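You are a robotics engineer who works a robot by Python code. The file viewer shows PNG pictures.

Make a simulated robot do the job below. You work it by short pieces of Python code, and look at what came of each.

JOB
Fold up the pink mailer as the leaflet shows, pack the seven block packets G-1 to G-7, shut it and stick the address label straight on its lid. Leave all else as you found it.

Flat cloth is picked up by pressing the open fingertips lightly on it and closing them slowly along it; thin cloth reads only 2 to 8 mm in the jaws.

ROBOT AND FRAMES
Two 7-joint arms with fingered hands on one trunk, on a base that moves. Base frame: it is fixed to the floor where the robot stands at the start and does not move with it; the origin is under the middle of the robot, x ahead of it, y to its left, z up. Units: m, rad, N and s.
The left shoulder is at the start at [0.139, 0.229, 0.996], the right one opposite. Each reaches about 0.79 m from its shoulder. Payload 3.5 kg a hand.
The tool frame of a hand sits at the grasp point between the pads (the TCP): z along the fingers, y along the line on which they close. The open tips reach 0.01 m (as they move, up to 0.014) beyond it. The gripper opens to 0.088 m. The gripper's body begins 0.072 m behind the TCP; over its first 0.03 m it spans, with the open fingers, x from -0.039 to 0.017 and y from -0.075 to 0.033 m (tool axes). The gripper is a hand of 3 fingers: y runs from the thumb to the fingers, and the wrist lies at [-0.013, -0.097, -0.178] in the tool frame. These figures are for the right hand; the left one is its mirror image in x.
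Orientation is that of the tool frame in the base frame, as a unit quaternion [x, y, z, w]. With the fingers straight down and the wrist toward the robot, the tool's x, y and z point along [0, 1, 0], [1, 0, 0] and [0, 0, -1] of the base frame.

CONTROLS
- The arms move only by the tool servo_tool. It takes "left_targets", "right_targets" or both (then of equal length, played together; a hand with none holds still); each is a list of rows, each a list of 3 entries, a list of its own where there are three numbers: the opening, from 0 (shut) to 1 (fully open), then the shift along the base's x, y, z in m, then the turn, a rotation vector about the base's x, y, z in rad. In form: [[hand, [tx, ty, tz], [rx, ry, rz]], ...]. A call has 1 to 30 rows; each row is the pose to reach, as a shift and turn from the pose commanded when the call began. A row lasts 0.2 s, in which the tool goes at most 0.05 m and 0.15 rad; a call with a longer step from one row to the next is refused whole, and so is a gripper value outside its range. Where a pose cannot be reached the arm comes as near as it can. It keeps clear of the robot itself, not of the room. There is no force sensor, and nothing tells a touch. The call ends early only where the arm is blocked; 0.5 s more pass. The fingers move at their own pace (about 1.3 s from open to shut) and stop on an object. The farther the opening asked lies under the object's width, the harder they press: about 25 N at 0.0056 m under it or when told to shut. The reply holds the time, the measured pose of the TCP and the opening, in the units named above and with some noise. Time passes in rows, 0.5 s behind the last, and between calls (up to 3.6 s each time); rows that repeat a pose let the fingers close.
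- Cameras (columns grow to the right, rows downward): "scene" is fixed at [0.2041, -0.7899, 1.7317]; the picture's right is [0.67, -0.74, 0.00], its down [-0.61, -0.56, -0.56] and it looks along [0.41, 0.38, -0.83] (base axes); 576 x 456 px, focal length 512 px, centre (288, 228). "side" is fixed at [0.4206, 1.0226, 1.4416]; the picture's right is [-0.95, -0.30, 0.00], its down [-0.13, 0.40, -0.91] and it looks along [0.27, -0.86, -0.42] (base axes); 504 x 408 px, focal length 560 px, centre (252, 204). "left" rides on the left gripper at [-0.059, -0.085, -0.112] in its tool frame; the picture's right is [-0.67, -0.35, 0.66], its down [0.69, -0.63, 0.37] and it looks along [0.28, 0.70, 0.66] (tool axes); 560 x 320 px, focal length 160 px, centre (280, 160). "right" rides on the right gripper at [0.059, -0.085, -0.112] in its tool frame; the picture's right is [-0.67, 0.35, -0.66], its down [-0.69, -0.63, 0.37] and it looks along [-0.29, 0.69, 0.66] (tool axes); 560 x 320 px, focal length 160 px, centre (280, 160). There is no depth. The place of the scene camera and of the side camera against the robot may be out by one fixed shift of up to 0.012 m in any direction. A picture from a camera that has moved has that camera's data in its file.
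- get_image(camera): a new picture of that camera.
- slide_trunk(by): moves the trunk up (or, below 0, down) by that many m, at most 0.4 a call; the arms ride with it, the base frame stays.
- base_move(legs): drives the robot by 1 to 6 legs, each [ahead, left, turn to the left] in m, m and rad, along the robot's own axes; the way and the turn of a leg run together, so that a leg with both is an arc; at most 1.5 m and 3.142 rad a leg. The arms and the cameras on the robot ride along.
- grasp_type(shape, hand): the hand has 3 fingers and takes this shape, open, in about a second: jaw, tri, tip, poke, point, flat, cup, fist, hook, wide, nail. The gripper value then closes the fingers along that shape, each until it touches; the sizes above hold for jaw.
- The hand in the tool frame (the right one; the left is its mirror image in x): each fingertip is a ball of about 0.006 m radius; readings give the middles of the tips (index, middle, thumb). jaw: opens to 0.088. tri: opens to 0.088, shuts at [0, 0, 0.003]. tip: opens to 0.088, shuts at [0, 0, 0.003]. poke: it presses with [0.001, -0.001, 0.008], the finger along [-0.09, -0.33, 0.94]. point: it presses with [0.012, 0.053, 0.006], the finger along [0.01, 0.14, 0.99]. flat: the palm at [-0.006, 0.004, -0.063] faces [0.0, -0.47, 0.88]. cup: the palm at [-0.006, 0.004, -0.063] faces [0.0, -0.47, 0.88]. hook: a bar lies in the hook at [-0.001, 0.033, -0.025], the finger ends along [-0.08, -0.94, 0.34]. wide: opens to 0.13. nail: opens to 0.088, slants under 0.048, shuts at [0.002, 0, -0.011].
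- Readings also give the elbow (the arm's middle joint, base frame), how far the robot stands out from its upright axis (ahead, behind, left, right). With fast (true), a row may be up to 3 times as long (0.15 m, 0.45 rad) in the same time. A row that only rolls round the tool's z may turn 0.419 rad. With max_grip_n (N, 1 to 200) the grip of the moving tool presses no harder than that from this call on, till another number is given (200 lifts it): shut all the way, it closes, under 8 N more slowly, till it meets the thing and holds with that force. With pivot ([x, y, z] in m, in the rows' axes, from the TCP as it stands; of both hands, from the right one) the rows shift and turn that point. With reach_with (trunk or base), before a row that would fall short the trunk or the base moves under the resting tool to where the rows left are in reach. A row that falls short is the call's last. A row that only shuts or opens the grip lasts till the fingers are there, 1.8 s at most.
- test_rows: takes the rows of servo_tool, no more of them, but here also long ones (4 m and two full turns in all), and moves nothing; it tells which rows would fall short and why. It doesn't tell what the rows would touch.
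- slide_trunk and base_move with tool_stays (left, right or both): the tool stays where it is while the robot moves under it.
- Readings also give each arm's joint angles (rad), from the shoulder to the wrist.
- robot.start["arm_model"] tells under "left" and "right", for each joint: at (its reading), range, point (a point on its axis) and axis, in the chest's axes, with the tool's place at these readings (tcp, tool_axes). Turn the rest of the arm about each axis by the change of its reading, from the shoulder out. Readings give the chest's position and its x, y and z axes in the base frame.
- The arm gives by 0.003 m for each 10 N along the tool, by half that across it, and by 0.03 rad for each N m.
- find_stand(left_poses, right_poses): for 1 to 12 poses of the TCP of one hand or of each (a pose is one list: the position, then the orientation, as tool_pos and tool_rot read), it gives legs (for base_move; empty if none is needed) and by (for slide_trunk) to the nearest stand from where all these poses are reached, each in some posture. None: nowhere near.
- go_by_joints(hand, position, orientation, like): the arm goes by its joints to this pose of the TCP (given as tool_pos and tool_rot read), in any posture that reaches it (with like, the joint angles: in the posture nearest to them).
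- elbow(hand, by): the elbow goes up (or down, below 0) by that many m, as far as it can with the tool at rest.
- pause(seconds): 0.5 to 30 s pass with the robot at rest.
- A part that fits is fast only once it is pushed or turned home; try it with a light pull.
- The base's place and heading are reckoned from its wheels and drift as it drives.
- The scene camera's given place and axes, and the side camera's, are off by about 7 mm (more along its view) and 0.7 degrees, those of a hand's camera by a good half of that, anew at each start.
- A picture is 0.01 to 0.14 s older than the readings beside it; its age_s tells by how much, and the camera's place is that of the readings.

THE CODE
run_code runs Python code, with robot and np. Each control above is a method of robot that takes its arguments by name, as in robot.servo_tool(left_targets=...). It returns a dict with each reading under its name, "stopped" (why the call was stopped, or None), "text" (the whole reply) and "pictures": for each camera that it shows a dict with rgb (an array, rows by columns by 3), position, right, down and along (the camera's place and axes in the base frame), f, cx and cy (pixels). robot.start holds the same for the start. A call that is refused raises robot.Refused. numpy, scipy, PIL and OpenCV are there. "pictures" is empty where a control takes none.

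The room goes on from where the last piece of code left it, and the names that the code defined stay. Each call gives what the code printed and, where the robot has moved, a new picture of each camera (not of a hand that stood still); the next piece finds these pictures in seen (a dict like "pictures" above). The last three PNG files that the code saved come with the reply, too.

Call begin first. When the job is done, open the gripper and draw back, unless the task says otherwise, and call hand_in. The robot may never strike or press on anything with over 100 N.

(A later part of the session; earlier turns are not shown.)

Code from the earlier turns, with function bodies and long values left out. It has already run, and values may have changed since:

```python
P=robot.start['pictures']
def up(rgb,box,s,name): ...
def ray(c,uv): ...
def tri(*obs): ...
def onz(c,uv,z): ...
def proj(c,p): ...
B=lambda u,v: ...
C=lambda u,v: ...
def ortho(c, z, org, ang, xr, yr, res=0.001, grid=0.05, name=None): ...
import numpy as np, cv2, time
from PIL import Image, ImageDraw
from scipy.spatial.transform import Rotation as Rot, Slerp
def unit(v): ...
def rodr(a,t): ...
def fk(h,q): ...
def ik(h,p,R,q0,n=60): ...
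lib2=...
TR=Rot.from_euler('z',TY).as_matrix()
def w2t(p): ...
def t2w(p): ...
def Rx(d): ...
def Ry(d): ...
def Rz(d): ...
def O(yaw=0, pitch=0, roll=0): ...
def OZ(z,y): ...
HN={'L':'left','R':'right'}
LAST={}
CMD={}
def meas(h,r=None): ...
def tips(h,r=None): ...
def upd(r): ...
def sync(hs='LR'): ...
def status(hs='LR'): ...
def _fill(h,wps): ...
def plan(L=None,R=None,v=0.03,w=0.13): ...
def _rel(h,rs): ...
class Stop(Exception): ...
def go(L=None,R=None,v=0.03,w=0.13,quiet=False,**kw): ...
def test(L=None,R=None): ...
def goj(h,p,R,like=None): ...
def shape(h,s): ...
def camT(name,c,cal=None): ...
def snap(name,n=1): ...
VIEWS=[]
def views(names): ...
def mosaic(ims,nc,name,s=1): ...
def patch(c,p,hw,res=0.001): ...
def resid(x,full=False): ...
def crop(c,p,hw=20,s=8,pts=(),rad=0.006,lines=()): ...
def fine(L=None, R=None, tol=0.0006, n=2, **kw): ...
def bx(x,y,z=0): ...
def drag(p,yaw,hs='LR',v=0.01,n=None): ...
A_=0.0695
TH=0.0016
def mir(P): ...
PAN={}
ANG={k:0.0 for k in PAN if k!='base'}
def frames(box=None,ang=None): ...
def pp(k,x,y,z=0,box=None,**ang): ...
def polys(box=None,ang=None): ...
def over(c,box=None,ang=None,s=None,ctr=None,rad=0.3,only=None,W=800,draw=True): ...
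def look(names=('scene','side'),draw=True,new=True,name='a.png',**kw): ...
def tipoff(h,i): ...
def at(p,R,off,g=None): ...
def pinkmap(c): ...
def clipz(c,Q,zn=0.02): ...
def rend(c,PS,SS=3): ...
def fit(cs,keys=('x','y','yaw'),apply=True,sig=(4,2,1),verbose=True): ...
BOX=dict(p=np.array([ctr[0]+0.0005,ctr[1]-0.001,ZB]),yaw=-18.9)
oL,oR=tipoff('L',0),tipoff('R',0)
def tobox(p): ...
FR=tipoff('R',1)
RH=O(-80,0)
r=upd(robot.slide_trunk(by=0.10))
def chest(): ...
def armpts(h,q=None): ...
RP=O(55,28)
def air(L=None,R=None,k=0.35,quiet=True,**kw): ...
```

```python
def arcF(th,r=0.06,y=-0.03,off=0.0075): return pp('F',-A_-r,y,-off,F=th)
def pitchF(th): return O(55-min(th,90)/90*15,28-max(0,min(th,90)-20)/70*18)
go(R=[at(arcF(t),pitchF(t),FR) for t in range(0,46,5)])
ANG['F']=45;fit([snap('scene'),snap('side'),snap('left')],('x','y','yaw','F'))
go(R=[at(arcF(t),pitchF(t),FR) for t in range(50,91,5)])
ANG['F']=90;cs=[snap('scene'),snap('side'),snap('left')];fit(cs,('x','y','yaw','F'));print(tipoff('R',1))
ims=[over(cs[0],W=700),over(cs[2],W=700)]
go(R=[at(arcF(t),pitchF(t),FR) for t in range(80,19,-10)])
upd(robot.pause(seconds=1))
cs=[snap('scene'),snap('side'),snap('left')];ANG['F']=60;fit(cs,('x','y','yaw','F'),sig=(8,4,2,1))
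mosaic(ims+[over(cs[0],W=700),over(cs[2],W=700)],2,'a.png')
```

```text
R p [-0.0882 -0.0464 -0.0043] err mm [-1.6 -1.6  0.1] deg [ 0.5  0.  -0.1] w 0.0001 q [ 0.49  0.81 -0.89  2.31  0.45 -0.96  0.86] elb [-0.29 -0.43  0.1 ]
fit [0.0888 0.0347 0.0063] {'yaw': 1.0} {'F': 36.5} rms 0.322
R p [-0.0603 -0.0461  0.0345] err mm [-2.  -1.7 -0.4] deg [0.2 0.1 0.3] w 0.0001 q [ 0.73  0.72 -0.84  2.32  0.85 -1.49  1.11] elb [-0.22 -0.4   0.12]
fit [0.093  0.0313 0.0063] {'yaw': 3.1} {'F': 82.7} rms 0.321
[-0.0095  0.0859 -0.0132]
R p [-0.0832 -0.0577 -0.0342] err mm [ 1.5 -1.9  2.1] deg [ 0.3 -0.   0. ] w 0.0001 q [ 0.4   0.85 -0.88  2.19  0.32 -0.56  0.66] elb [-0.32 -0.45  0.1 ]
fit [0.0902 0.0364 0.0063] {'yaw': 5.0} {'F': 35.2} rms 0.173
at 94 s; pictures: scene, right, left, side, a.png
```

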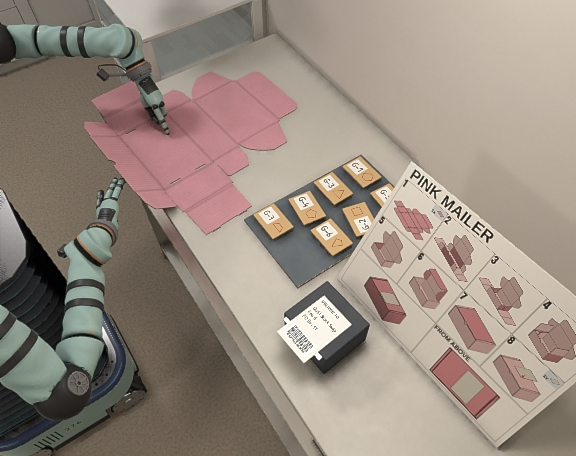

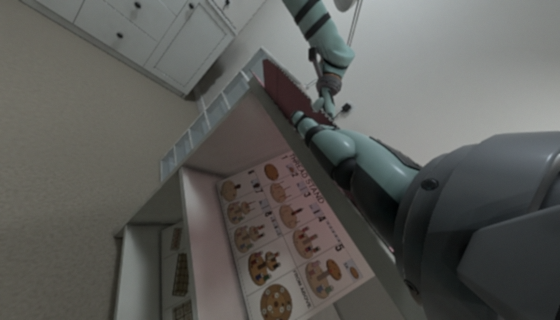

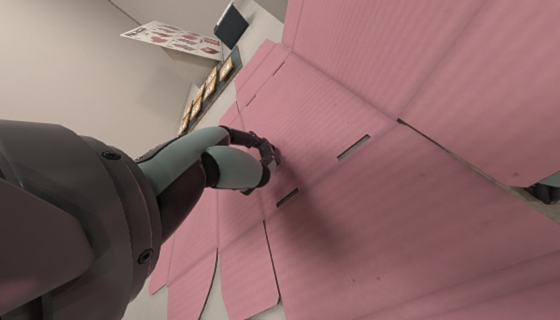

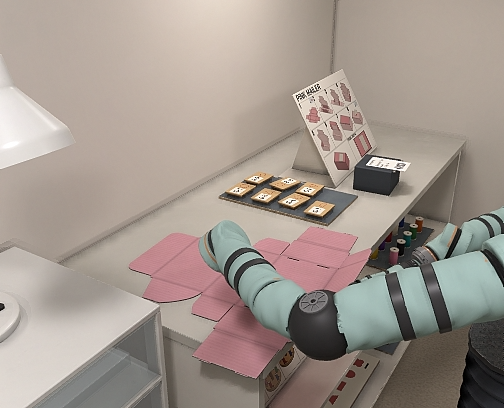

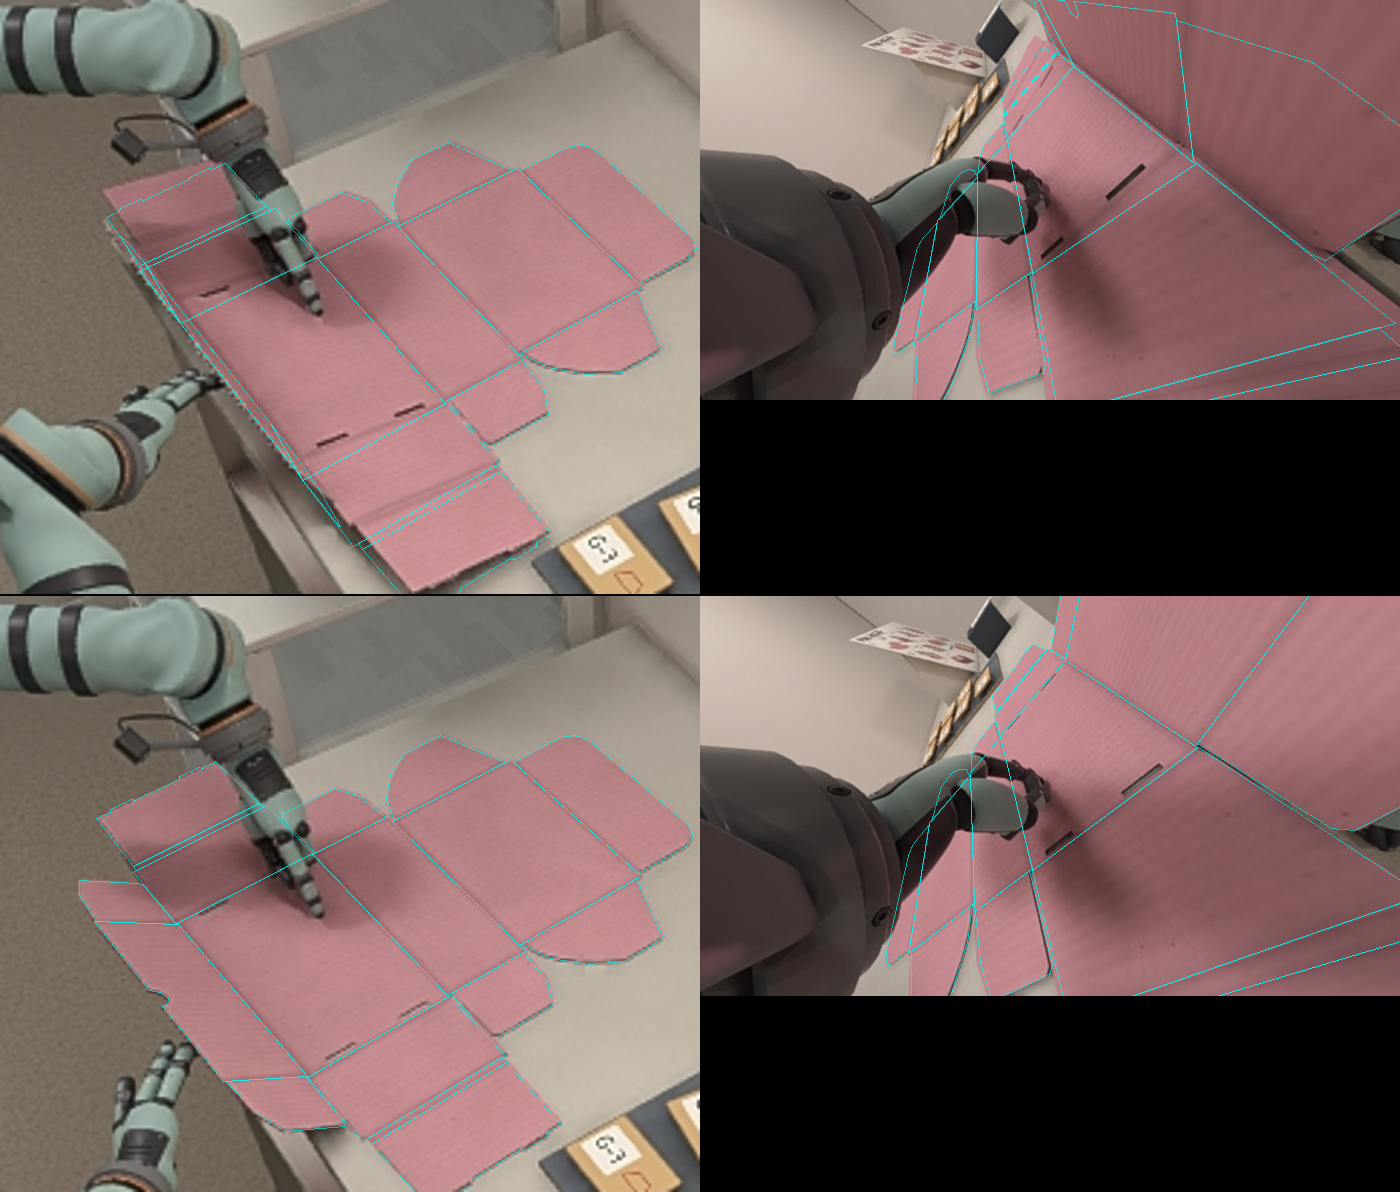

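```python
air(L=(CMD['L'][0]+[0,0,0.04],),k=0)
shape('L','jaw')
fit([snap('scene'),snap('side'),snap('left')],('x','y','yaw','F'))
def OB(*a): return Rz(BOX['yaw'])@O(*a)
RH=Rz(BOX['yaw'])@Ry(10)@O(-90,0)
air(L=(bx(0.022,0.0,0.03),RH,1.0),quiet=False)
go(L=(bx(0.022,0.0,0.0035),RH),v=0.008);print(tobox(tips('L')))
def arcF(th,r=0.06,y=-0.025,off=0.0075): return pp('F',-A_-r,y,-off,F=th)
def pitchF(th): return OB(50-min(th,90)/90*20,np.interp(th,[20,90,150],[28,8,-20]))
go(R=[at(arcF(t),pitchF(t),FR) for t in range(25,91,5)])
ANG['F']=90;cs=[snap('scene'),snap('side'),snap('left')];fit(cs,('x','y','yaw','F'),apply=False);print(tipoff('R',1),tobox(tips('L')))
ims=[over(cs[0],W=700),over(cs[2],W=700)]
go(R=[at(arcF(t),pitchF(t),FR) for t in range(95,131,5)])
ANG['F']=130;cs=[snap('scene'),snap('side'),snap('left')];fit(cs,('x','y','yaw','F'),apply=False);print(tipoff('R',1),tobox(tips('L')))
mosaic(ims+[over(cs[0],W=700),over(cs[2],W=700)],2,'a.png')
```

```text
L jaw [[-0.0043, 0.0496, 0.002], [0.0096, 0.0422, 0.0038], [-0.0006, -0.0452, 0.0039]] None
fit [0.0895 0.0364 0.0063] {'yaw': 4.8} {'F': 36.8} rms 0.165
L p [0.1104 0.0364 0.0371] err mm [-1.  -1.9  0.8] deg [-0.2  0.1  0.1] w 0.0825 q [ 1.34  0.53 -0.94  0.99  2.21 -1.49 -0.45] elb [-0.1   0.29  0.23]
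L p [0.1119 0.038  0.0164] err mm [ 0.4 -0.2  6.6] deg [-1.3 -0.2  0.3] w 0.0814 q [ 1.31  0.5  -0.92  0.94  2.18 -1.46 -0.52] elb [-0.11  0.28  0.22]
[[ 0.0181 -0.0499  0.01  ]
 [ 0.0313 -0.0505  0.0081]
 [ 0.022   0.0494  0.0078]]
R p [-0.0633 -0.0373  0.038 ] err mm [-2.7 -0.5  0.1] deg [-0.1  0.1  0.3] w 0.0001 q [ 0.67  0.57 -0.78  2.31  0.87 -1.73  1.18] elb [-0.23 -0.37  0.09]
fit [0.0948 0.0325 0.0063] {'yaw': 4.9} {'F': 84.2} rms 0.131
[-0.009   0.0902 -0.017 ] [[ 0.0191 -0.0505  0.0093]
 [ 0.0328 -0.053   0.0067]
 [ 0.023   0.0488  0.0067]]
R p [-0.0249 -0.0356  0.0606] err mm [-0.7  0.4  3. ] deg [ 0.5 -0.4 -0.1] w 0.0001 q [ 0.97  0.52 -0.74  2.04  1.41 -2.05  1.33] elb [-0.16 -0.33  0.14]
fit [0.0937 0.0339 0.0063] {'yaw': 4.8} {'F': 125.0} rms 0.125
[-0.0098  0.0898 -0.0183] [[ 0.0194 -0.0503  0.01  ]
 [ 0.0326 -0.0516  0.0068]
 [ 0.023   0.049   0.0072]]
at 104 s; pictures: scene, right, left, side, a.png
```

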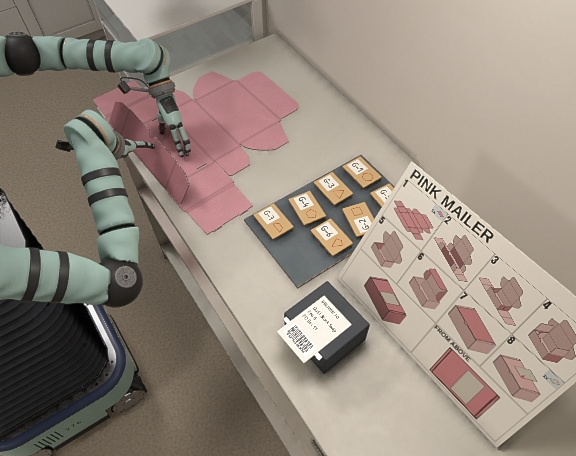

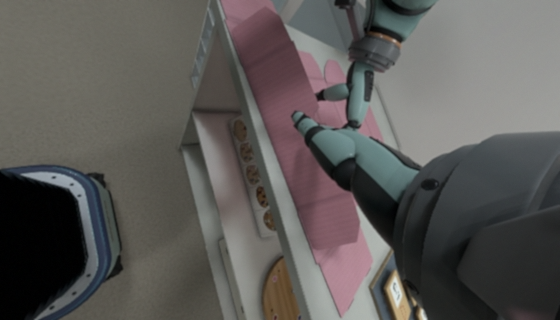

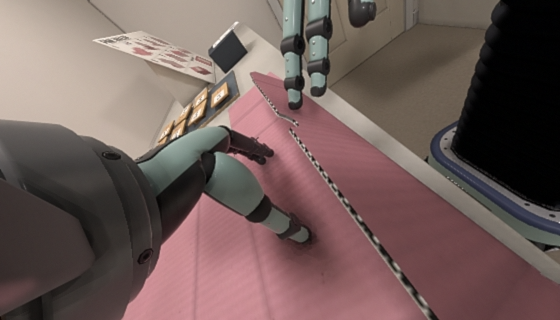

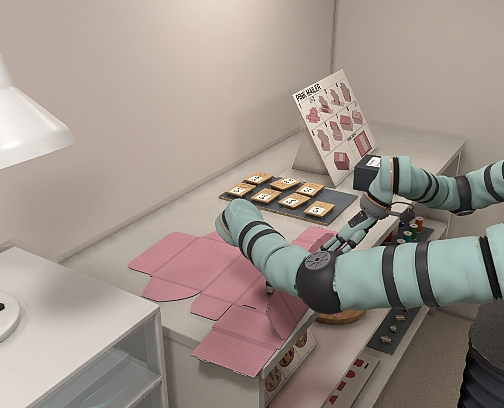

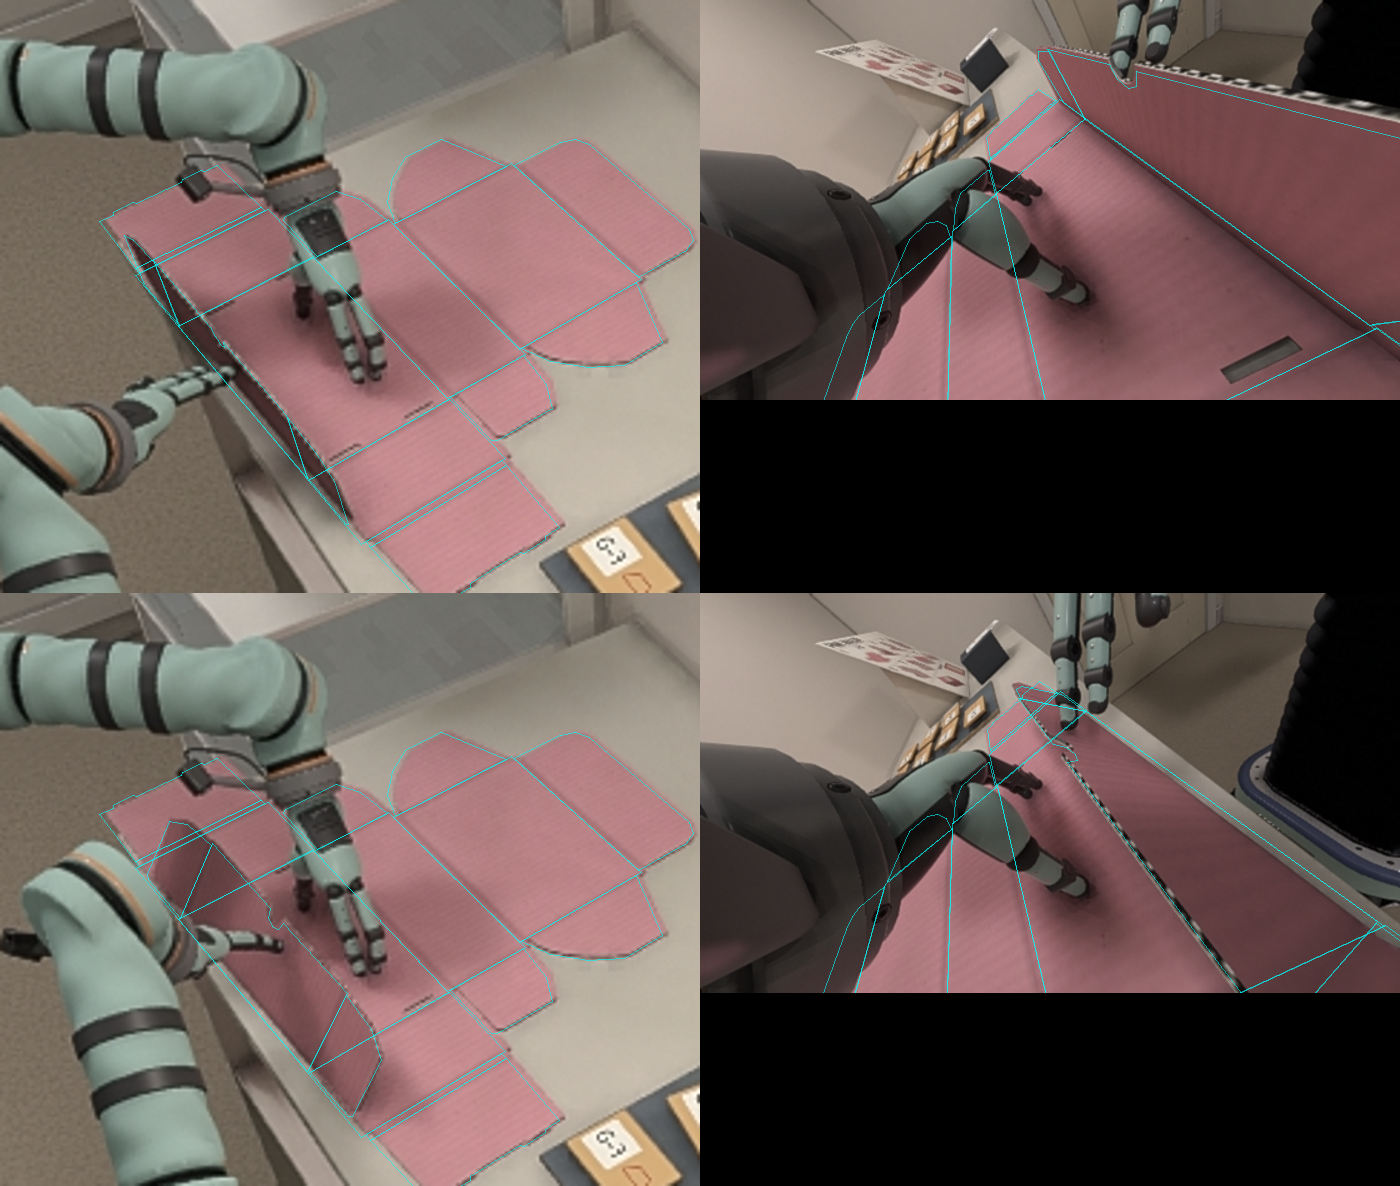

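```python
go(L=(CMD['L'][0]+[0,0,0.002],),quiet=True)
go(R=[at(arcF(t),pitchF(t),FR) for t in range(120,39,-10)])
ANG['F']=75
for i in range(3):
    cs=[snap('scene'),snap('side'),snap('left')];fit(cs,('x','y','yaw','F'),sig=(8,4,2,1) if i==0 else (2,1));print(LAST['time_s'])
    upd(robot.pause(seconds=3))
mosaic([over(cs[0],W=700),over(cs[2],W=700)],2,'a.png')
```

```text
R p [-0.0894 -0.0492 -0.01  ] err mm [-1.8 -1.9 -0.4] deg [ 0.2 -0.3 -0.2] w 0.0001 q [ 0.41  0.77 -0.85  2.31  0.42 -0.96  0.8 ] elb [-0.31 -0.43  0.09]
fit [0.0947 0.0328 0.0063] {'yaw': 4.9} {'F': 83.3} rms 0.133
107.1
fit [0.0947 0.0327 0.0063] {'yaw': 4.9} {'F': 83.3} rms 0.129
110.1
fit [0.0946 0.0326 0.0063] {'yaw': 4.9} {'F': 83.4} rms 0.131
113.1
at 116 s; pictures: scene, right, side, a.png
```

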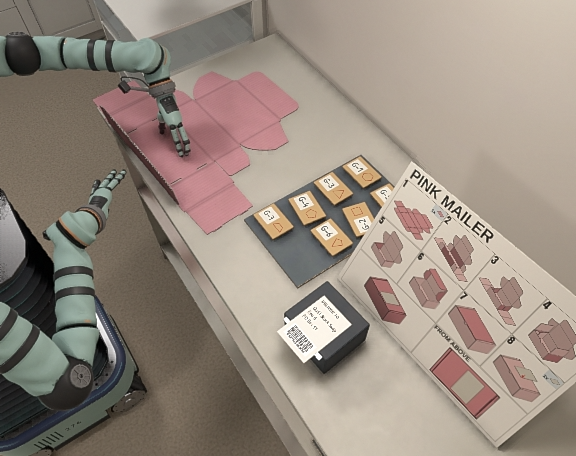

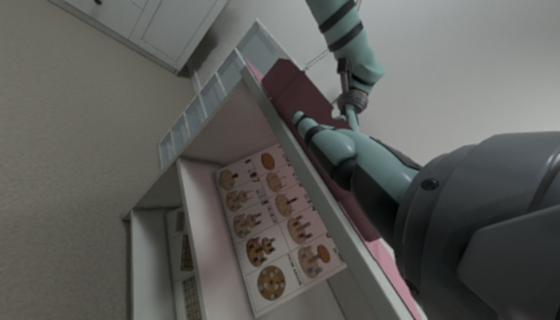

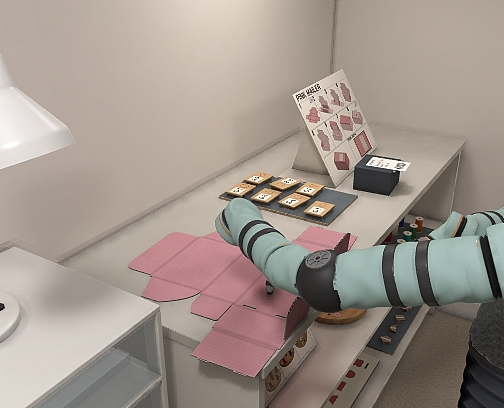

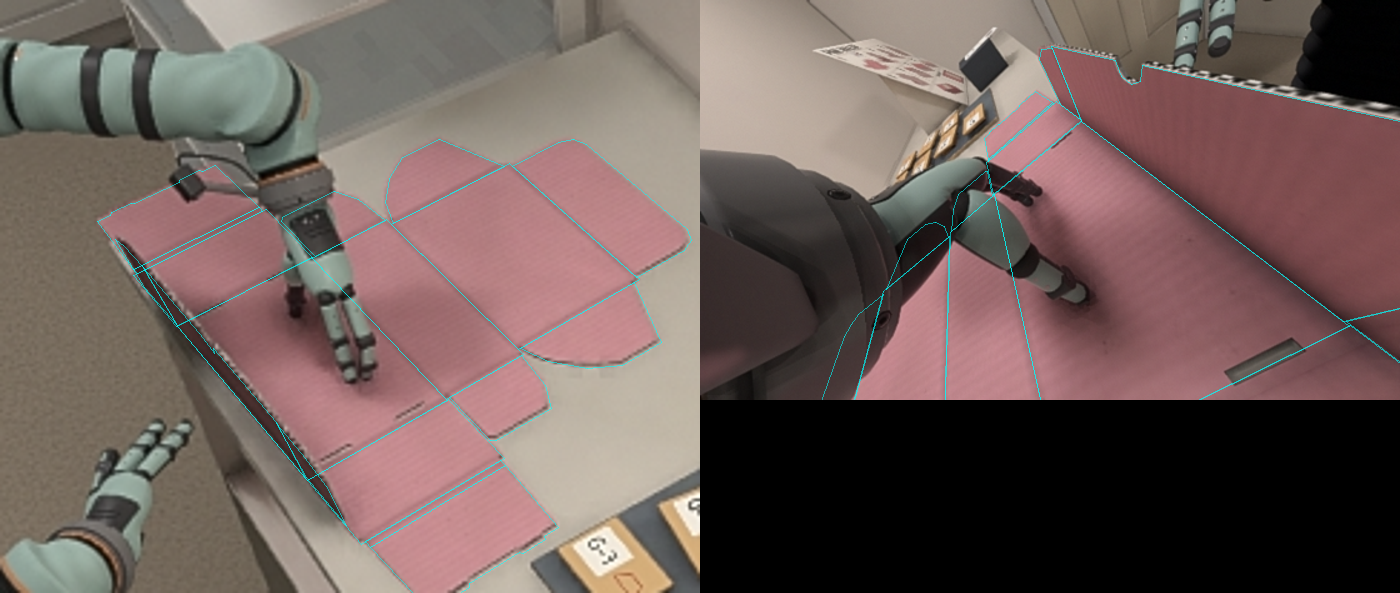

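```python
go(R=[at(arcF(t),pitchF(t),FR) for t in list(range(50,121,10))+[126,131,135]],quiet=True)
ANG['F']=130;fit([snap('scene'),snap('side'),snap('left')],('x','y','yaw','F'),apply=False)
go(R=[at(arcF(t),pitchF(t),FR) for t in range(120,49,-10)],quiet=True)
ANG['F']=88;fit([snap('scene'),snap('side'),snap('left')],('x','y','yaw','F'));
```

```text
fit [0.093  0.033  0.0063] {'yaw': 4.9} {'F': 132.2} rms 0.138
fit [0.0945 0.033  0.0063] {'yaw': 4.9} {'F': 90.3} rms 0.117
at 121 s; pictures: scene, right, side
```

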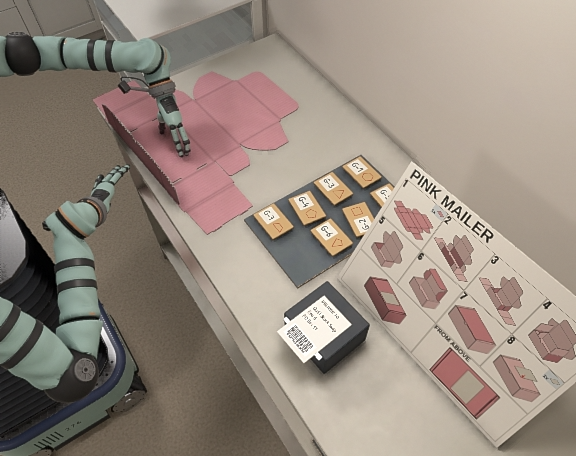

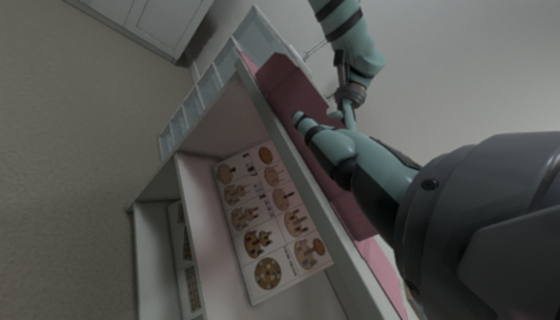

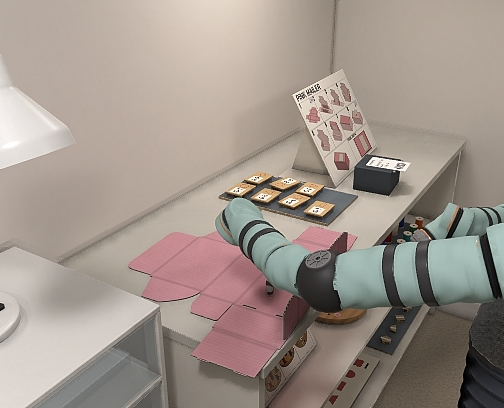

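```python
lib5=r'''
def handcaps(h,tp):
    m=np.array([1,1,1.]) if h=='R' else np.array([-1,1,1.])
    tp=np.array(tp)*m;V=np.array
    Wr=V([-0.013,-0.097,-0.178]);ax=V([0,0.6,0.8])
    C=[('wrist',Wr,Wr+0.02*ax,0.047),('flange',Wr+0.045*ax,Wr+0.07*ax,0.036),('cam',V([0.059,-0.085,-0.112])-0.012*V([-0.29,0.69,0.66]),V([0.059,-0.085,-0.112])-0.02*V([-0.29,0.69,0.66]),0.021)]
    for i,x in ((0,0.004),(1,-0.015)):
        k=V([x,0.017,-0.066]);C.append(('palm',V([x-0.004,-0.035,-0.108]),k,0.014))
        d=tp[i]-k;L=np.linalg.norm(d);u=d/L;n=unit(np.cross(u,[1,0,0]));l1,l2=0.043,0.050
        a=np.clip((l1**2-l2**2+L*L)/(2*L),-l1,l1);j=k+a*u+n*np.sqrt(max(l1**2-a*a,0))*0.85
        C+=[('f%d'%i,k,j,0.008),('tip%d'%i,j,tp[i],0.006)]
    k=V([0.006,-0.028,-0.088]);d=tp[2]-k;L=np.linalg.norm(d);u=d/L;n=-unit(np.cross(u,[1,0,0]))
    j=k+0.5*d+n*np.sqrt(max(0.05**2-L*L/4,0))*0.8
    C+=[('thb',k,j,0.012),('tip2',j,tp[2],0.0065)]
    return [(n,a*m,b*m,r) for n,a,b,r in C]
def caps(h,p=None,R=None,tp=None,q=None):
    if p is None: p,R=meas(h)
    tp=LAST[HN[h]+'_fingertips'] if tp is None else tp
    C=[(n,p+R@a,p+R@b,r) for n,a,b,r in handcaps(h,tp)]
    if q is not None:
        A=armpts(h,q);C+=[('fore',A[3],A[5],0.047),('upper',A[1],A[3],0.055)]
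    return C
def drawcaps(c,C,ctr,rad=0.2,W=700):
    u=proj(c,ctr);r=rad*c['f']/((ctr-c['position'])@c['along']);x0,y0,x1,y1=[int(a) for a in (u[0]-r,u[1]-r,u[0]+r,u[1]+r)];s=W/(x1-x0)
    im=Image.fromarray(c['rgb']).crop((x0,y0,x1,y1)).resize((W,int((y1-y0)*s)),Image.BICUBIC);m=np.zeros((im.height,im.width),np.uint8)
    for n,a,b,r in C:
        for t in np.linspace(0,1,25):
            q=a+t*(b-a);z=(q-c['position'])@c['along']
            if z>0.03: cv2.circle(m,tuple(int(x) for x in (proj(c,q)-[x0,y0])*s),int(r*c['f']/z*s),255,-1)
    A=np.array(im);A[cv2.Canny(m,50,100)>0]=(255,255,0);return Image.fromarray(A)
'''
exec(lib5)
sc_,sd_,cr_,cl_=snap('scene'),snap('side'),snap('right'),snap('left')
CL=caps('L',q=LAST['left_joint angles']);CRr=caps('R',q=LAST['right_joint angles'])
mosaic([drawcaps(sc_,CL,meas('L')[0]+[0,0.07,0.1],0.17),drawcaps(sc_,CRr,meas('R')[0]+[-0.05,-0.06,0.04],0.17),drawcaps(camT('side',VIEWS[3][1]),caps('R',*meas('R',VIEWS[3][2]),VIEWS[3][2]['right_fingertips']),meas('R',VIEWS[3][2])[0]+[-0.04,0,0.1],0.15),drawcaps(camT('scene',VIEWS[2][1]),caps('L',*meas('L',VIEWS[2][2]),VIEWS[2][2]['left_fingertips']),meas('L',VIEWS[2][2])[0]+[-0.04,0,0.1],0.15)],2,'a.png')
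```

```text
at 121 s; pictures: a.png
```

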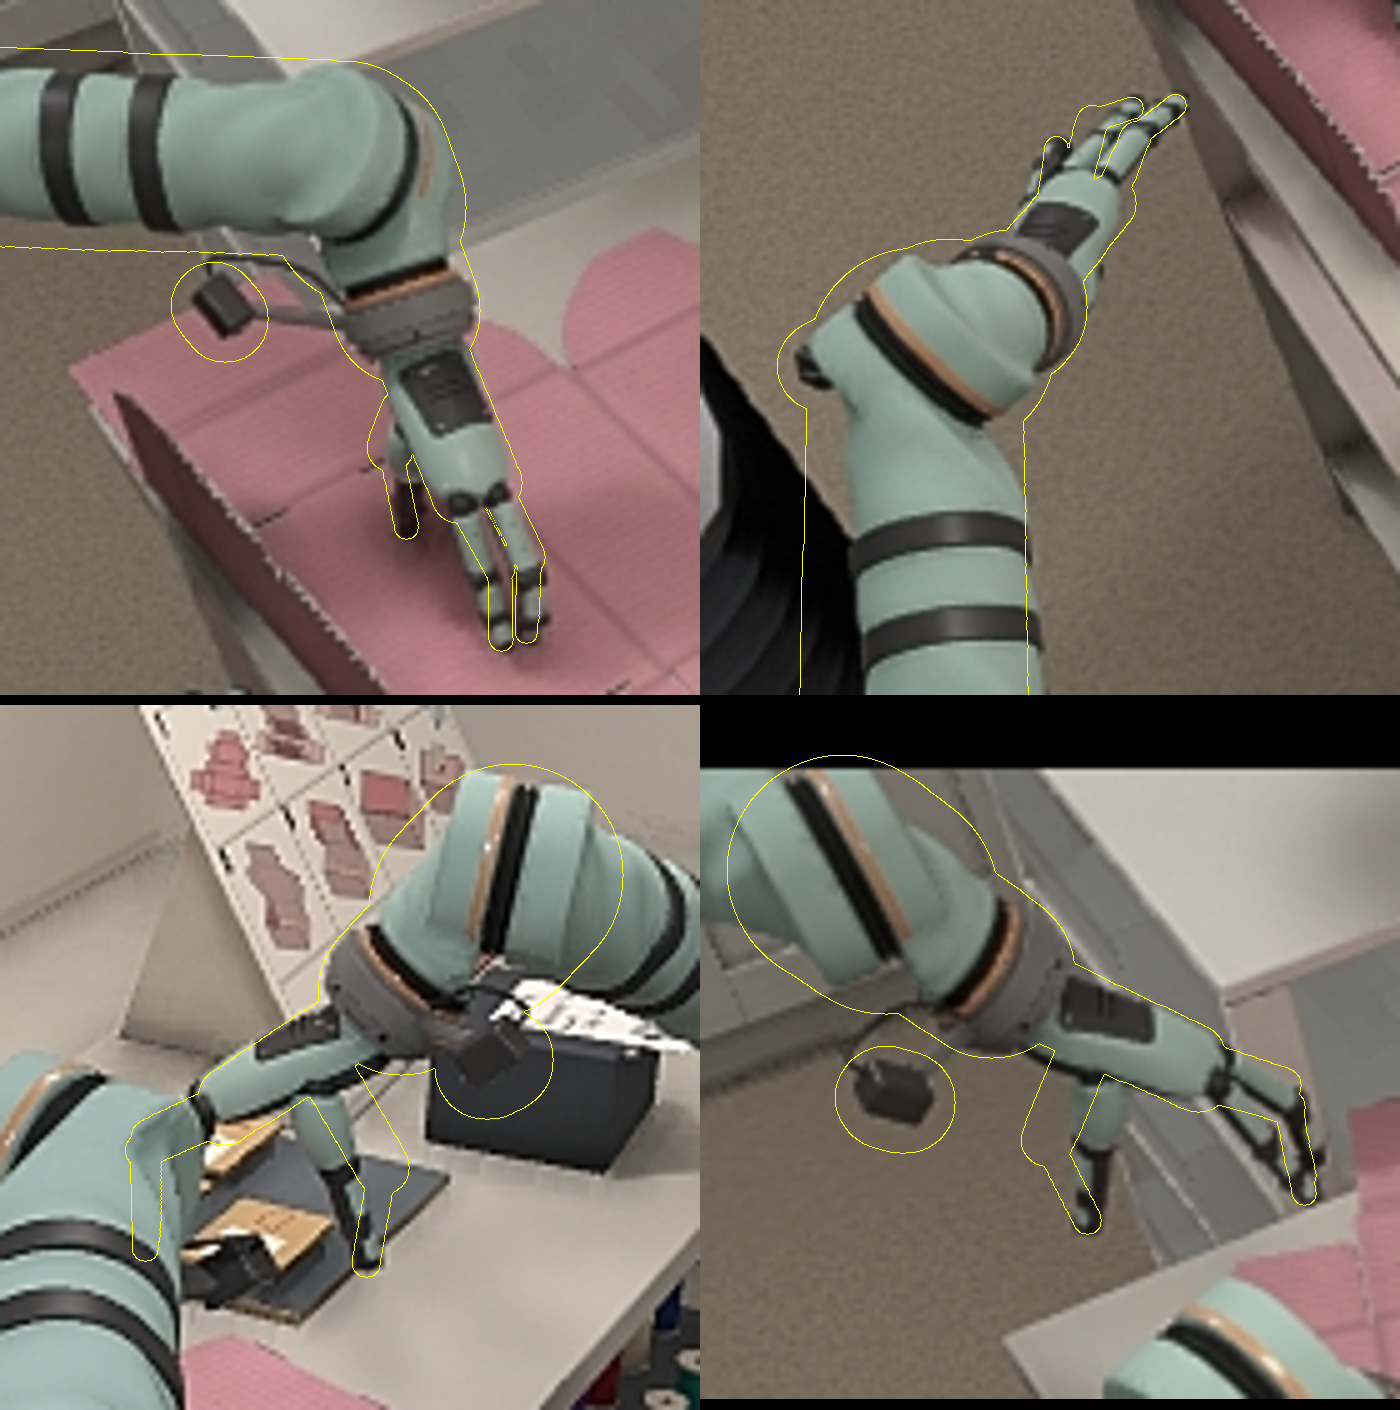

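```python
s0,d0=camT('scene',P['scene']),camT('side',P['side'])
for a,b in (((668,868),(1110,137)),((768,820),(1017,112)),((868,935),(1080,55)),((765,995),(1175,72)),((621,902),(1138,172))):
    print(*tri((s0,B(*a)),(d0,C(*b))))
print('leaflet top',tri((s0,(411,161)),(d0,(292,95))),'bot',tri((s0,(338.7,277.5)),(d0,(280+388/7,60+890/7))))
print('printer',tri((s0,(283.5,314)),(d0,(280+778/7,60+782/7))),tri((s0,(328,282)),(d0,(280+525/7,60+745/7))))
lib5=lib5.replace("l1,l2=0.043,0.050","l1,l2=0.041,0.044").replace("k=V([0.006,-0.028,-0.088])","k=V([0.006,-0.02,-0.079])").replace("0.05**2-L*L/4","0.0445**2-L*L/4").replace("Wr+0.07*ax,0.036","Wr+0.066*ax,0.035")
exec(lib5)
lib6=r'''
from matplotlib.path import Path as _MP
'''
lib6=r'''
def ptpoly(X,Fk,poly):
    R,t=Fk;Q=(X-t)@R;Pn=np.array(poly,float);a=Pn;b=np.roll(Pn,-1,0);d=b-a
    w=Q[:,None,:2]-a[None];s=np.clip((w*d).sum(-1)/(d*d).sum(-1),0,1);e=np.linalg.norm(w-s[...,None]*d,axis=-1).min(1)
    y=Q[:,1:2];cond=((a[:,1]>y)!=(b[:,1]>y));xi=a[:,0]+(y-a[:,1])*d[:,0]/np.where(d[:,1]==0,1,d[:,1])
    ins=((cond&(Q[:,0:1]<xi)).sum(1)%2)==1
    return np.hypot(np.where(ins,0,e),Q[:,2]+TH/2)-TH/2
ZT=0.0047
ENV={'table':([0.006,-1.5,-0.8],[0.585,0.277,ZT]),'cab':([0.183,0.335,-0.8],[0.6,0.9,0.105]),'lamp':([0.16,0.40,0.30],[0.45,0.7,0.6]),'mat':([0.145,-0.475,0],[0.49,-0.255,0.028]),'printer':([0.06,-0.63,0],[0.21,-0.485,0.085]),'wall':([0.585,-1.5,0],[1,1,1.5])}
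LEAF=(np.array([[1,0,0],[0,1,0],[0,0,1.]]),np.zeros(3))
def ptbox(X,lo,hi):
    lo,hi=np.array(lo),np.array(hi);d=np.maximum(lo-X,X-hi);return np.linalg.norm(np.maximum(d,0),axis=1)+np.minimum(d.max(1),0)
def spheres(C):
    X=[];r=[];n=[]
    for nm,a,b,rr in C:
        k=int(np.linalg.norm(b-a)/(0.6*rr))+2
        for t in np.linspace(0,1,k): X.append(a+t*(b-a));r.append(rr);n.append(nm)
    return np.array(X),np.array(r),n
def clear(C,box=None,ang=None,other=None,thr=0.01,skip=()):
    X,r,n=spheres(C);Fm=frames(box,ang);D={}
    for k in PAN: D[k]=ptpoly(X,Fm[k],PAN[k][3])-r
    for k,(lo,hi) in ENV.items(): D[k]=ptbox(X,lo,hi)-r
    if 'LEAFP' in globals(): D['leaflet']=ptpoly(X,*LEAFP)-r
    if other is not None:
        Y,s,m=spheres(other);D['other']=(np.linalg.norm(X[:,None]-Y[None],axis=-1)-s[None]).min(1)-r
    out=[]
    for k,d in D.items():
        if k in skip: continue
        i=d.argmin()
        if d[i]<thr: out.append('%s/%s %.0f'%(k,n[i],d[i]*1000))
    return ', '.join(out)
def solve(h,p,R,q0=None):
    c,CR=chest();q0=LAST[HN[h]+'_joint angles'] if q0 is None else q0
    return ik(HN[h],(np.array(p)-c)@CR,CR.T@R,q0)
def chk(h,wps,tp=None,angs=None,box=None,other=None,thr=0.01,q0=None,skip=()):
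    q=LAST[HN[h]+'_joint angles'] if q0 is None else q0
    for i,w in enumerate(wps):
        q,e=solve(h,w[0],w[1],q)
        print(i,'IKerr %.0f'%(e*1000) if e>0.001 else '',np.round(q,1),clear(caps(h,w[0],w[1],tp,q),box,None if angs is None else angs[i],other,thr,skip))
    return q
'''
exec(lib6)
```

```text
[ 0.1638 -0.2697  0.0234] [0.0014 0.0014]
[ 0.2173 -0.2713  0.0227] [0.0002 0.0002]
[ 0.2191 -0.35    0.0243] [0. 0.]
[ 0.1637 -0.3524  0.0268] [0.0001 0.0001]
[ 0.1427 -0.2644  0.0101] [0.0006 0.0006]
leaflet top (array([ 0.3769, -0.4869,  0.269 ]), array([0.0013, 0.0013])) bot (array([ 0.2301, -0.5009,  0.0086]), array([0.0016, 0.0016]))
printer (array([ 0.0745, -0.5315,  0.0788]), array([0.0016, 0.0016])) (array([ 0.1819, -0.5233,  0.0763]), array([0.0004, 0.0004]))
at 121 s; pictures: none, as the robot has not moved
```

```python
a=np.array([0.2301,-0.5,0.005]);u=unit(np.array([0.3769,-0.5,0.269])-a)
LEAFP=((np.stack([u,[0,1,0],np.cross(u,[0,1,0])],1),a),[(0,0.015),(0.305,0.015),(0.305,-0.43),(0,-0.43)])
ENV['printer']=([0.045,-0.645,0],[0.19,-0.515,0.082]);ENV['mat']=([0.142,-0.475,0],[0.49,-0.26,0.026])
go(L=(CMD['L'][0]+[0,0,0.12],),R=(CMD['R'][0]+[0,-0.04,0.13],),quiet=True)
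air(L=([0.0,0.12,0.16],O(-30,0)),R=([0.0,-0.2,0.14],O(50,10)),quiet=False)
fit([snap('scene'),snap('side')],('x','y','yaw','F'))
b0=dict(BOX)
r=upd(robot.base_move(legs=[[0.10,0,0]]));print(r['stopped'],r['robot x, y, heading'],r['stands out']);sync()
upd(robot.pause(seconds=0.5))
fit([snap('left'),snap('right')],('x','y','yaw','F'),apply=False)
look(('left','right'),W=800)
```

```text
L p [-0.0004  0.1195  0.1381] err mm [ -0.4  -0.5 -21.9] deg [-0.  -0.2  0. ] w 0.082 q [ 1.39  1.22 -1.1   2.26  1.42 -1.33  1.31] elb [-0.18  0.45  0.33]
R p [-0.0002 -0.1887  0.102 ] err mm [ -0.2  11.3 -38. ] deg [ 0.2  0.1 -0.1] w 0.0001 q [ 0.52  0.76 -0.09  2.16  1.6  -1.62  0.36] elb [-0.27 -0.44  0.11]
BIG ERROR L
L p [-0.0004  0.1195  0.1381] err mm [ -0.4  -0.5 -21.9] deg [-0.  -0.2  0. ] w 0.082 q [ 1.39  1.22 -1.1   2.26  1.42 -1.33  1.31] elb [-0.18  0.45  0.33]
Traceback (most recent call last):
  File "code32", line 6, in <module>
    air(L=([0.0,0.12,0.16],O(-30,0)),R=([0.0,-0.2,0.14],O(50,10)),quiet=False)
    ~~~^^^^^^^^^^^^^^^^^^^^^^^^^^^^^^^^^^^^^^^^^^^^^^^^^^^^^^^^^^^^^^^^^^^^^^^
  File "code25", line 8, in air
    if np.linalg.norm(e)>0.007 or np.linalg.norm(rv)>0.05: print('BIG ERROR',h);status(h);raise Stop('big error')
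                                                                                          ^^^^^^^^^^^^^^^^^^^^^^^
Stop: big error
at 125 s; pictures: scene, right, left, side
```

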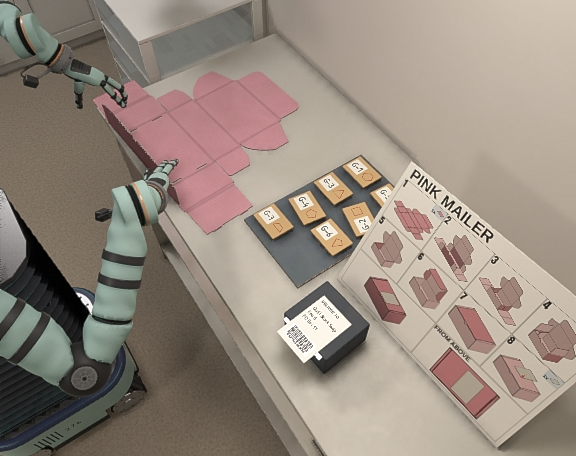

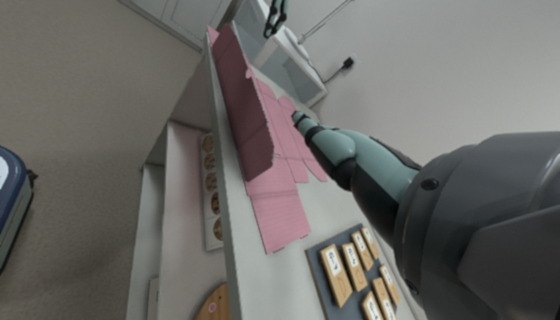

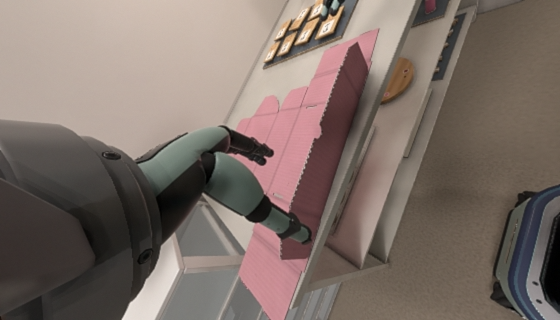

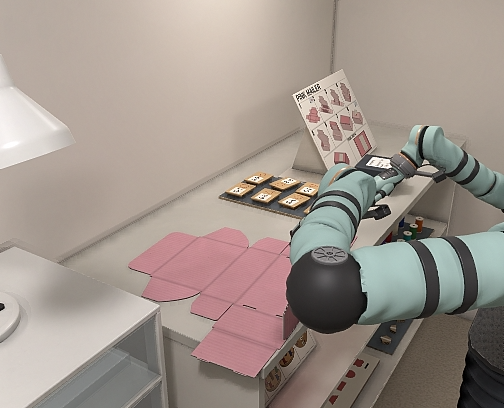

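```python
print(LAST['text'])
lib2=lib2.replace("""if extra and not quiet: print('NOTE',extra)
        if r['stopped']:""","""if extra: print('NOTE',extra)
        if r['stopped'] or 'short' in r['text']:""")
src=lib2[lib2.index('def go(L'):lib2.index('def test(')]
exec(src)
sync()
air(L=([0.0,0.12,0.16],O(-30,0)),R=([0.0,-0.2,0.14],O(50,10)),quiet=False)
```

```text
time_s: 124.5
left_tool_pos: [0.5873, 0.1445, 0.9141]
left_tool_rot: [0.922, 0.388, 0.001, 0.001]
left_grip_width: 0.082
left_shape: jaw
left_fingertips: [[-0.0043, 0.0496, 0.002], [0.0101, 0.05, 0.0033], [0.0001, -0.0497, 0.0012]]
left_joint angles: [1.391, 1.22, -1.105, 2.255, 1.422, -1.328, 1.314]
left_elbow: [0.4995, 0.5112, 1.1022]
right_tool_pos: [0.5109, -0.1541, 0.878]
right_tool_rot: [0.456, 0.886, 0.079, 0.039]
right_grip_width: 0.0001
right_shape: flat
right_fingertips: [[0.0106, 0.0811, -0.0217], [-0.0089, 0.0887, -0.0154], [0.0342, 0.0476, -0.0391]]
right_joint angles: [0.518, 0.761, -0.089, 2.159, 1.595, -1.623, 0.356]
right_elbow: [0.1856, -0.3251, 0.8878]
left joints allow a turn about the tool's z of: [2.094, -1.222]
right joints allow a turn about the tool's z of: [1.396, -4.538]
trunk travel left (down, up): [-0.175, 0.28]
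robot x, y, heading: [0.0958, 0.1413, -0.25]
stands out: [0.548, 0.263, 0.518, 0.507]
chest position: [0.1294, 0.1329, 1.0949]
chest axes: [[0.9476, -0.2421, -0.2082], [0.2476, 0.9689, 0.0001], [0.2017, -0.0517, 0.9781]]
L p [0.0002 0.1212 0.1593] err mm [ 0.2  1.2 -0.7] deg [-0.2  0.  -0.1] w 0.082 q [ 1.44  1.24 -1.09  2.25  1.5  -1.35  1.3 ] elb [-0.18  0.45  0.34]
R p [ 0.0016 -0.1999  0.1383] err mm [ 1.6  0.1 -1.7] deg [ 0.2 -0.  -0.1] w 0.0001 q [ 0.58  0.86 -0.06  2.17  1.71 -1.65  0.43] elb [-0.26 -0.45  0.14]
at 127 s; pictures: scene, right, left, side
```

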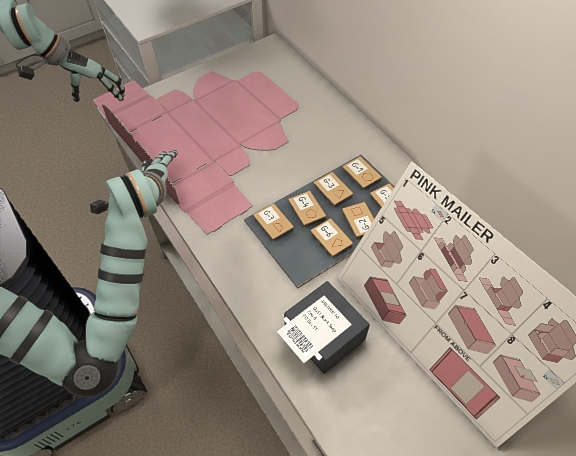

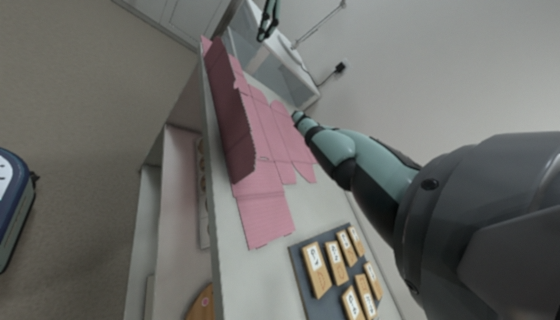

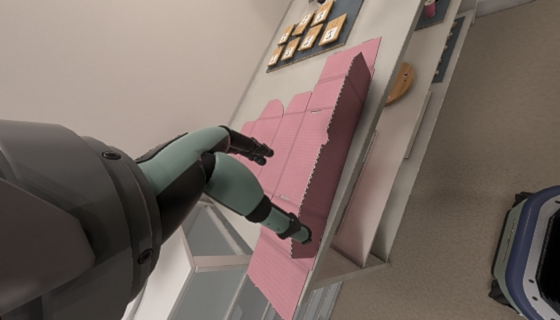

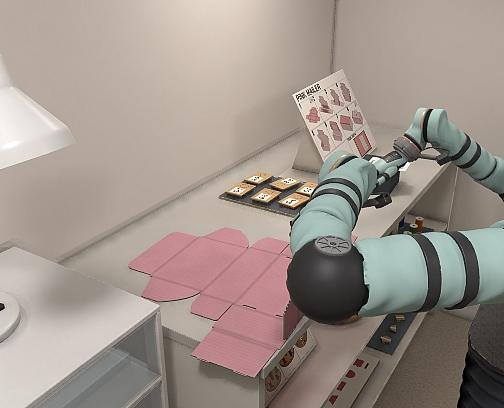

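```python
r=upd(robot.elbow(hand='right',by=0.14));status('R')
fit([snap('scene'),snap('side')],('x','y','yaw','F'))
air(L=([0.06,0.12,0.13],O(-30,0)),R=([0.06,-0.15,0.12],O(30,0)),quiet=False)
fit([snap('left')],('x','y','yaw'),apply=False);fit([snap('right')],('x','y','yaw'),apply=False)
r=upd(robot.base_move(legs=[[0.10,0,0]]));print(r['stopped'],r['robot x, y, heading'],r['stands out']);sync()
air(L=([0.10,0.12,0.13],O(-30,0)),R=([0.10,-0.15,0.12],O(30,0)),quiet=False,k=0.6)
air(L=([0.06,0.12,0.13],O(-30,0)),R=([0.06,-0.15,0.12],O(30,0)),quiet=False,k=0.5)
fit([snap('left')],('x','y','yaw'),apply=False);fit([snap('right')],('x','y','yaw'),apply=False)
look(('left','right'),W=800)
```

```text
R p [ 0.0015 -0.2002  0.1387] err mm [ 1.  -0.2 -0.7] deg [-0.1  0.  -0.2] w 0.0001 q [ 0.8   1.38 -0.56  2.19  1.66 -0.96  0.35] elb [-0.26 -0.52  0.28]
fit [0.0947 0.0342 0.0063] {'yaw': 4.7} {'F': 90.3} rms 0.136
L p [0.0603 0.1176 0.1293] err mm [ 0.3 -2.4 -0.7] deg [-0.   0.  -0.1] w 0.082 q [ 1.39  1.12 -1.1   2.    1.44 -1.26  1.12] elb [-0.16  0.43  0.31]
R p [ 0.0609 -0.151   0.1192] err mm [ 0.9 -1.  -0.8] deg [-0.1 -0.3  0.1] w 0.0001 q [ 1.15  1.07 -0.83  2.    1.44 -1.4   1.03] elb [-0.17 -0.45  0.26]
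fit [0.0962 0.0377 0.0063] {'yaw': 4.7} {} rms 0.083
fit [0.094  0.0357 0.0063] {'yaw': 4.8} {} rms 0.098
None [0.1959, 0.1183, -0.255] [0.628, 0.263, 0.498, 0.515]
L p [0.0986 0.1209 0.13  ] err mm [-1.4  0.9  0. ] deg [-0.1 -0.1 -0.1] w 0.082 q [ 1.36  1.21 -1.1   2.25  1.39 -1.32  1.31] elb [-0.08  0.45  0.31]
R p [ 0.0992 -0.1514  0.1182] err mm [-0.8 -1.4 -1.8] deg [-0.1 -0.3  0.1] w 0.0001 q [ 1.1   1.17 -0.83  2.25  1.4  -1.45  1.21] elb [-0.09 -0.47  0.27]
L p [0.0593 0.1194 0.1299] err mm [-0.7 -0.6 -0.1] deg [-0.2  0.  -0.1] w 0.082 q [ 1.35  1.25 -1.11  2.4   1.37 -1.37  1.44] elb [-0.08  0.46  0.32]
R p [ 0.0605 -0.1476  0.1186] err mm [ 0.5  2.4 -1.4] deg [ 0.1  0.3 -0. ] w 0.0001 q [ 1.08  1.22 -0.84  2.39  1.4  -1.48  1.33] elb [-0.11 -0.48  0.27]
fit [0.0953 0.0366 0.0063] {'yaw': 4.7} {} rms 0.09
fit [0.096  0.0368 0.0063] {'yaw': 4.8} {} rms 0.063
at 139 s; pictures: scene, right, left, side, a.png
```

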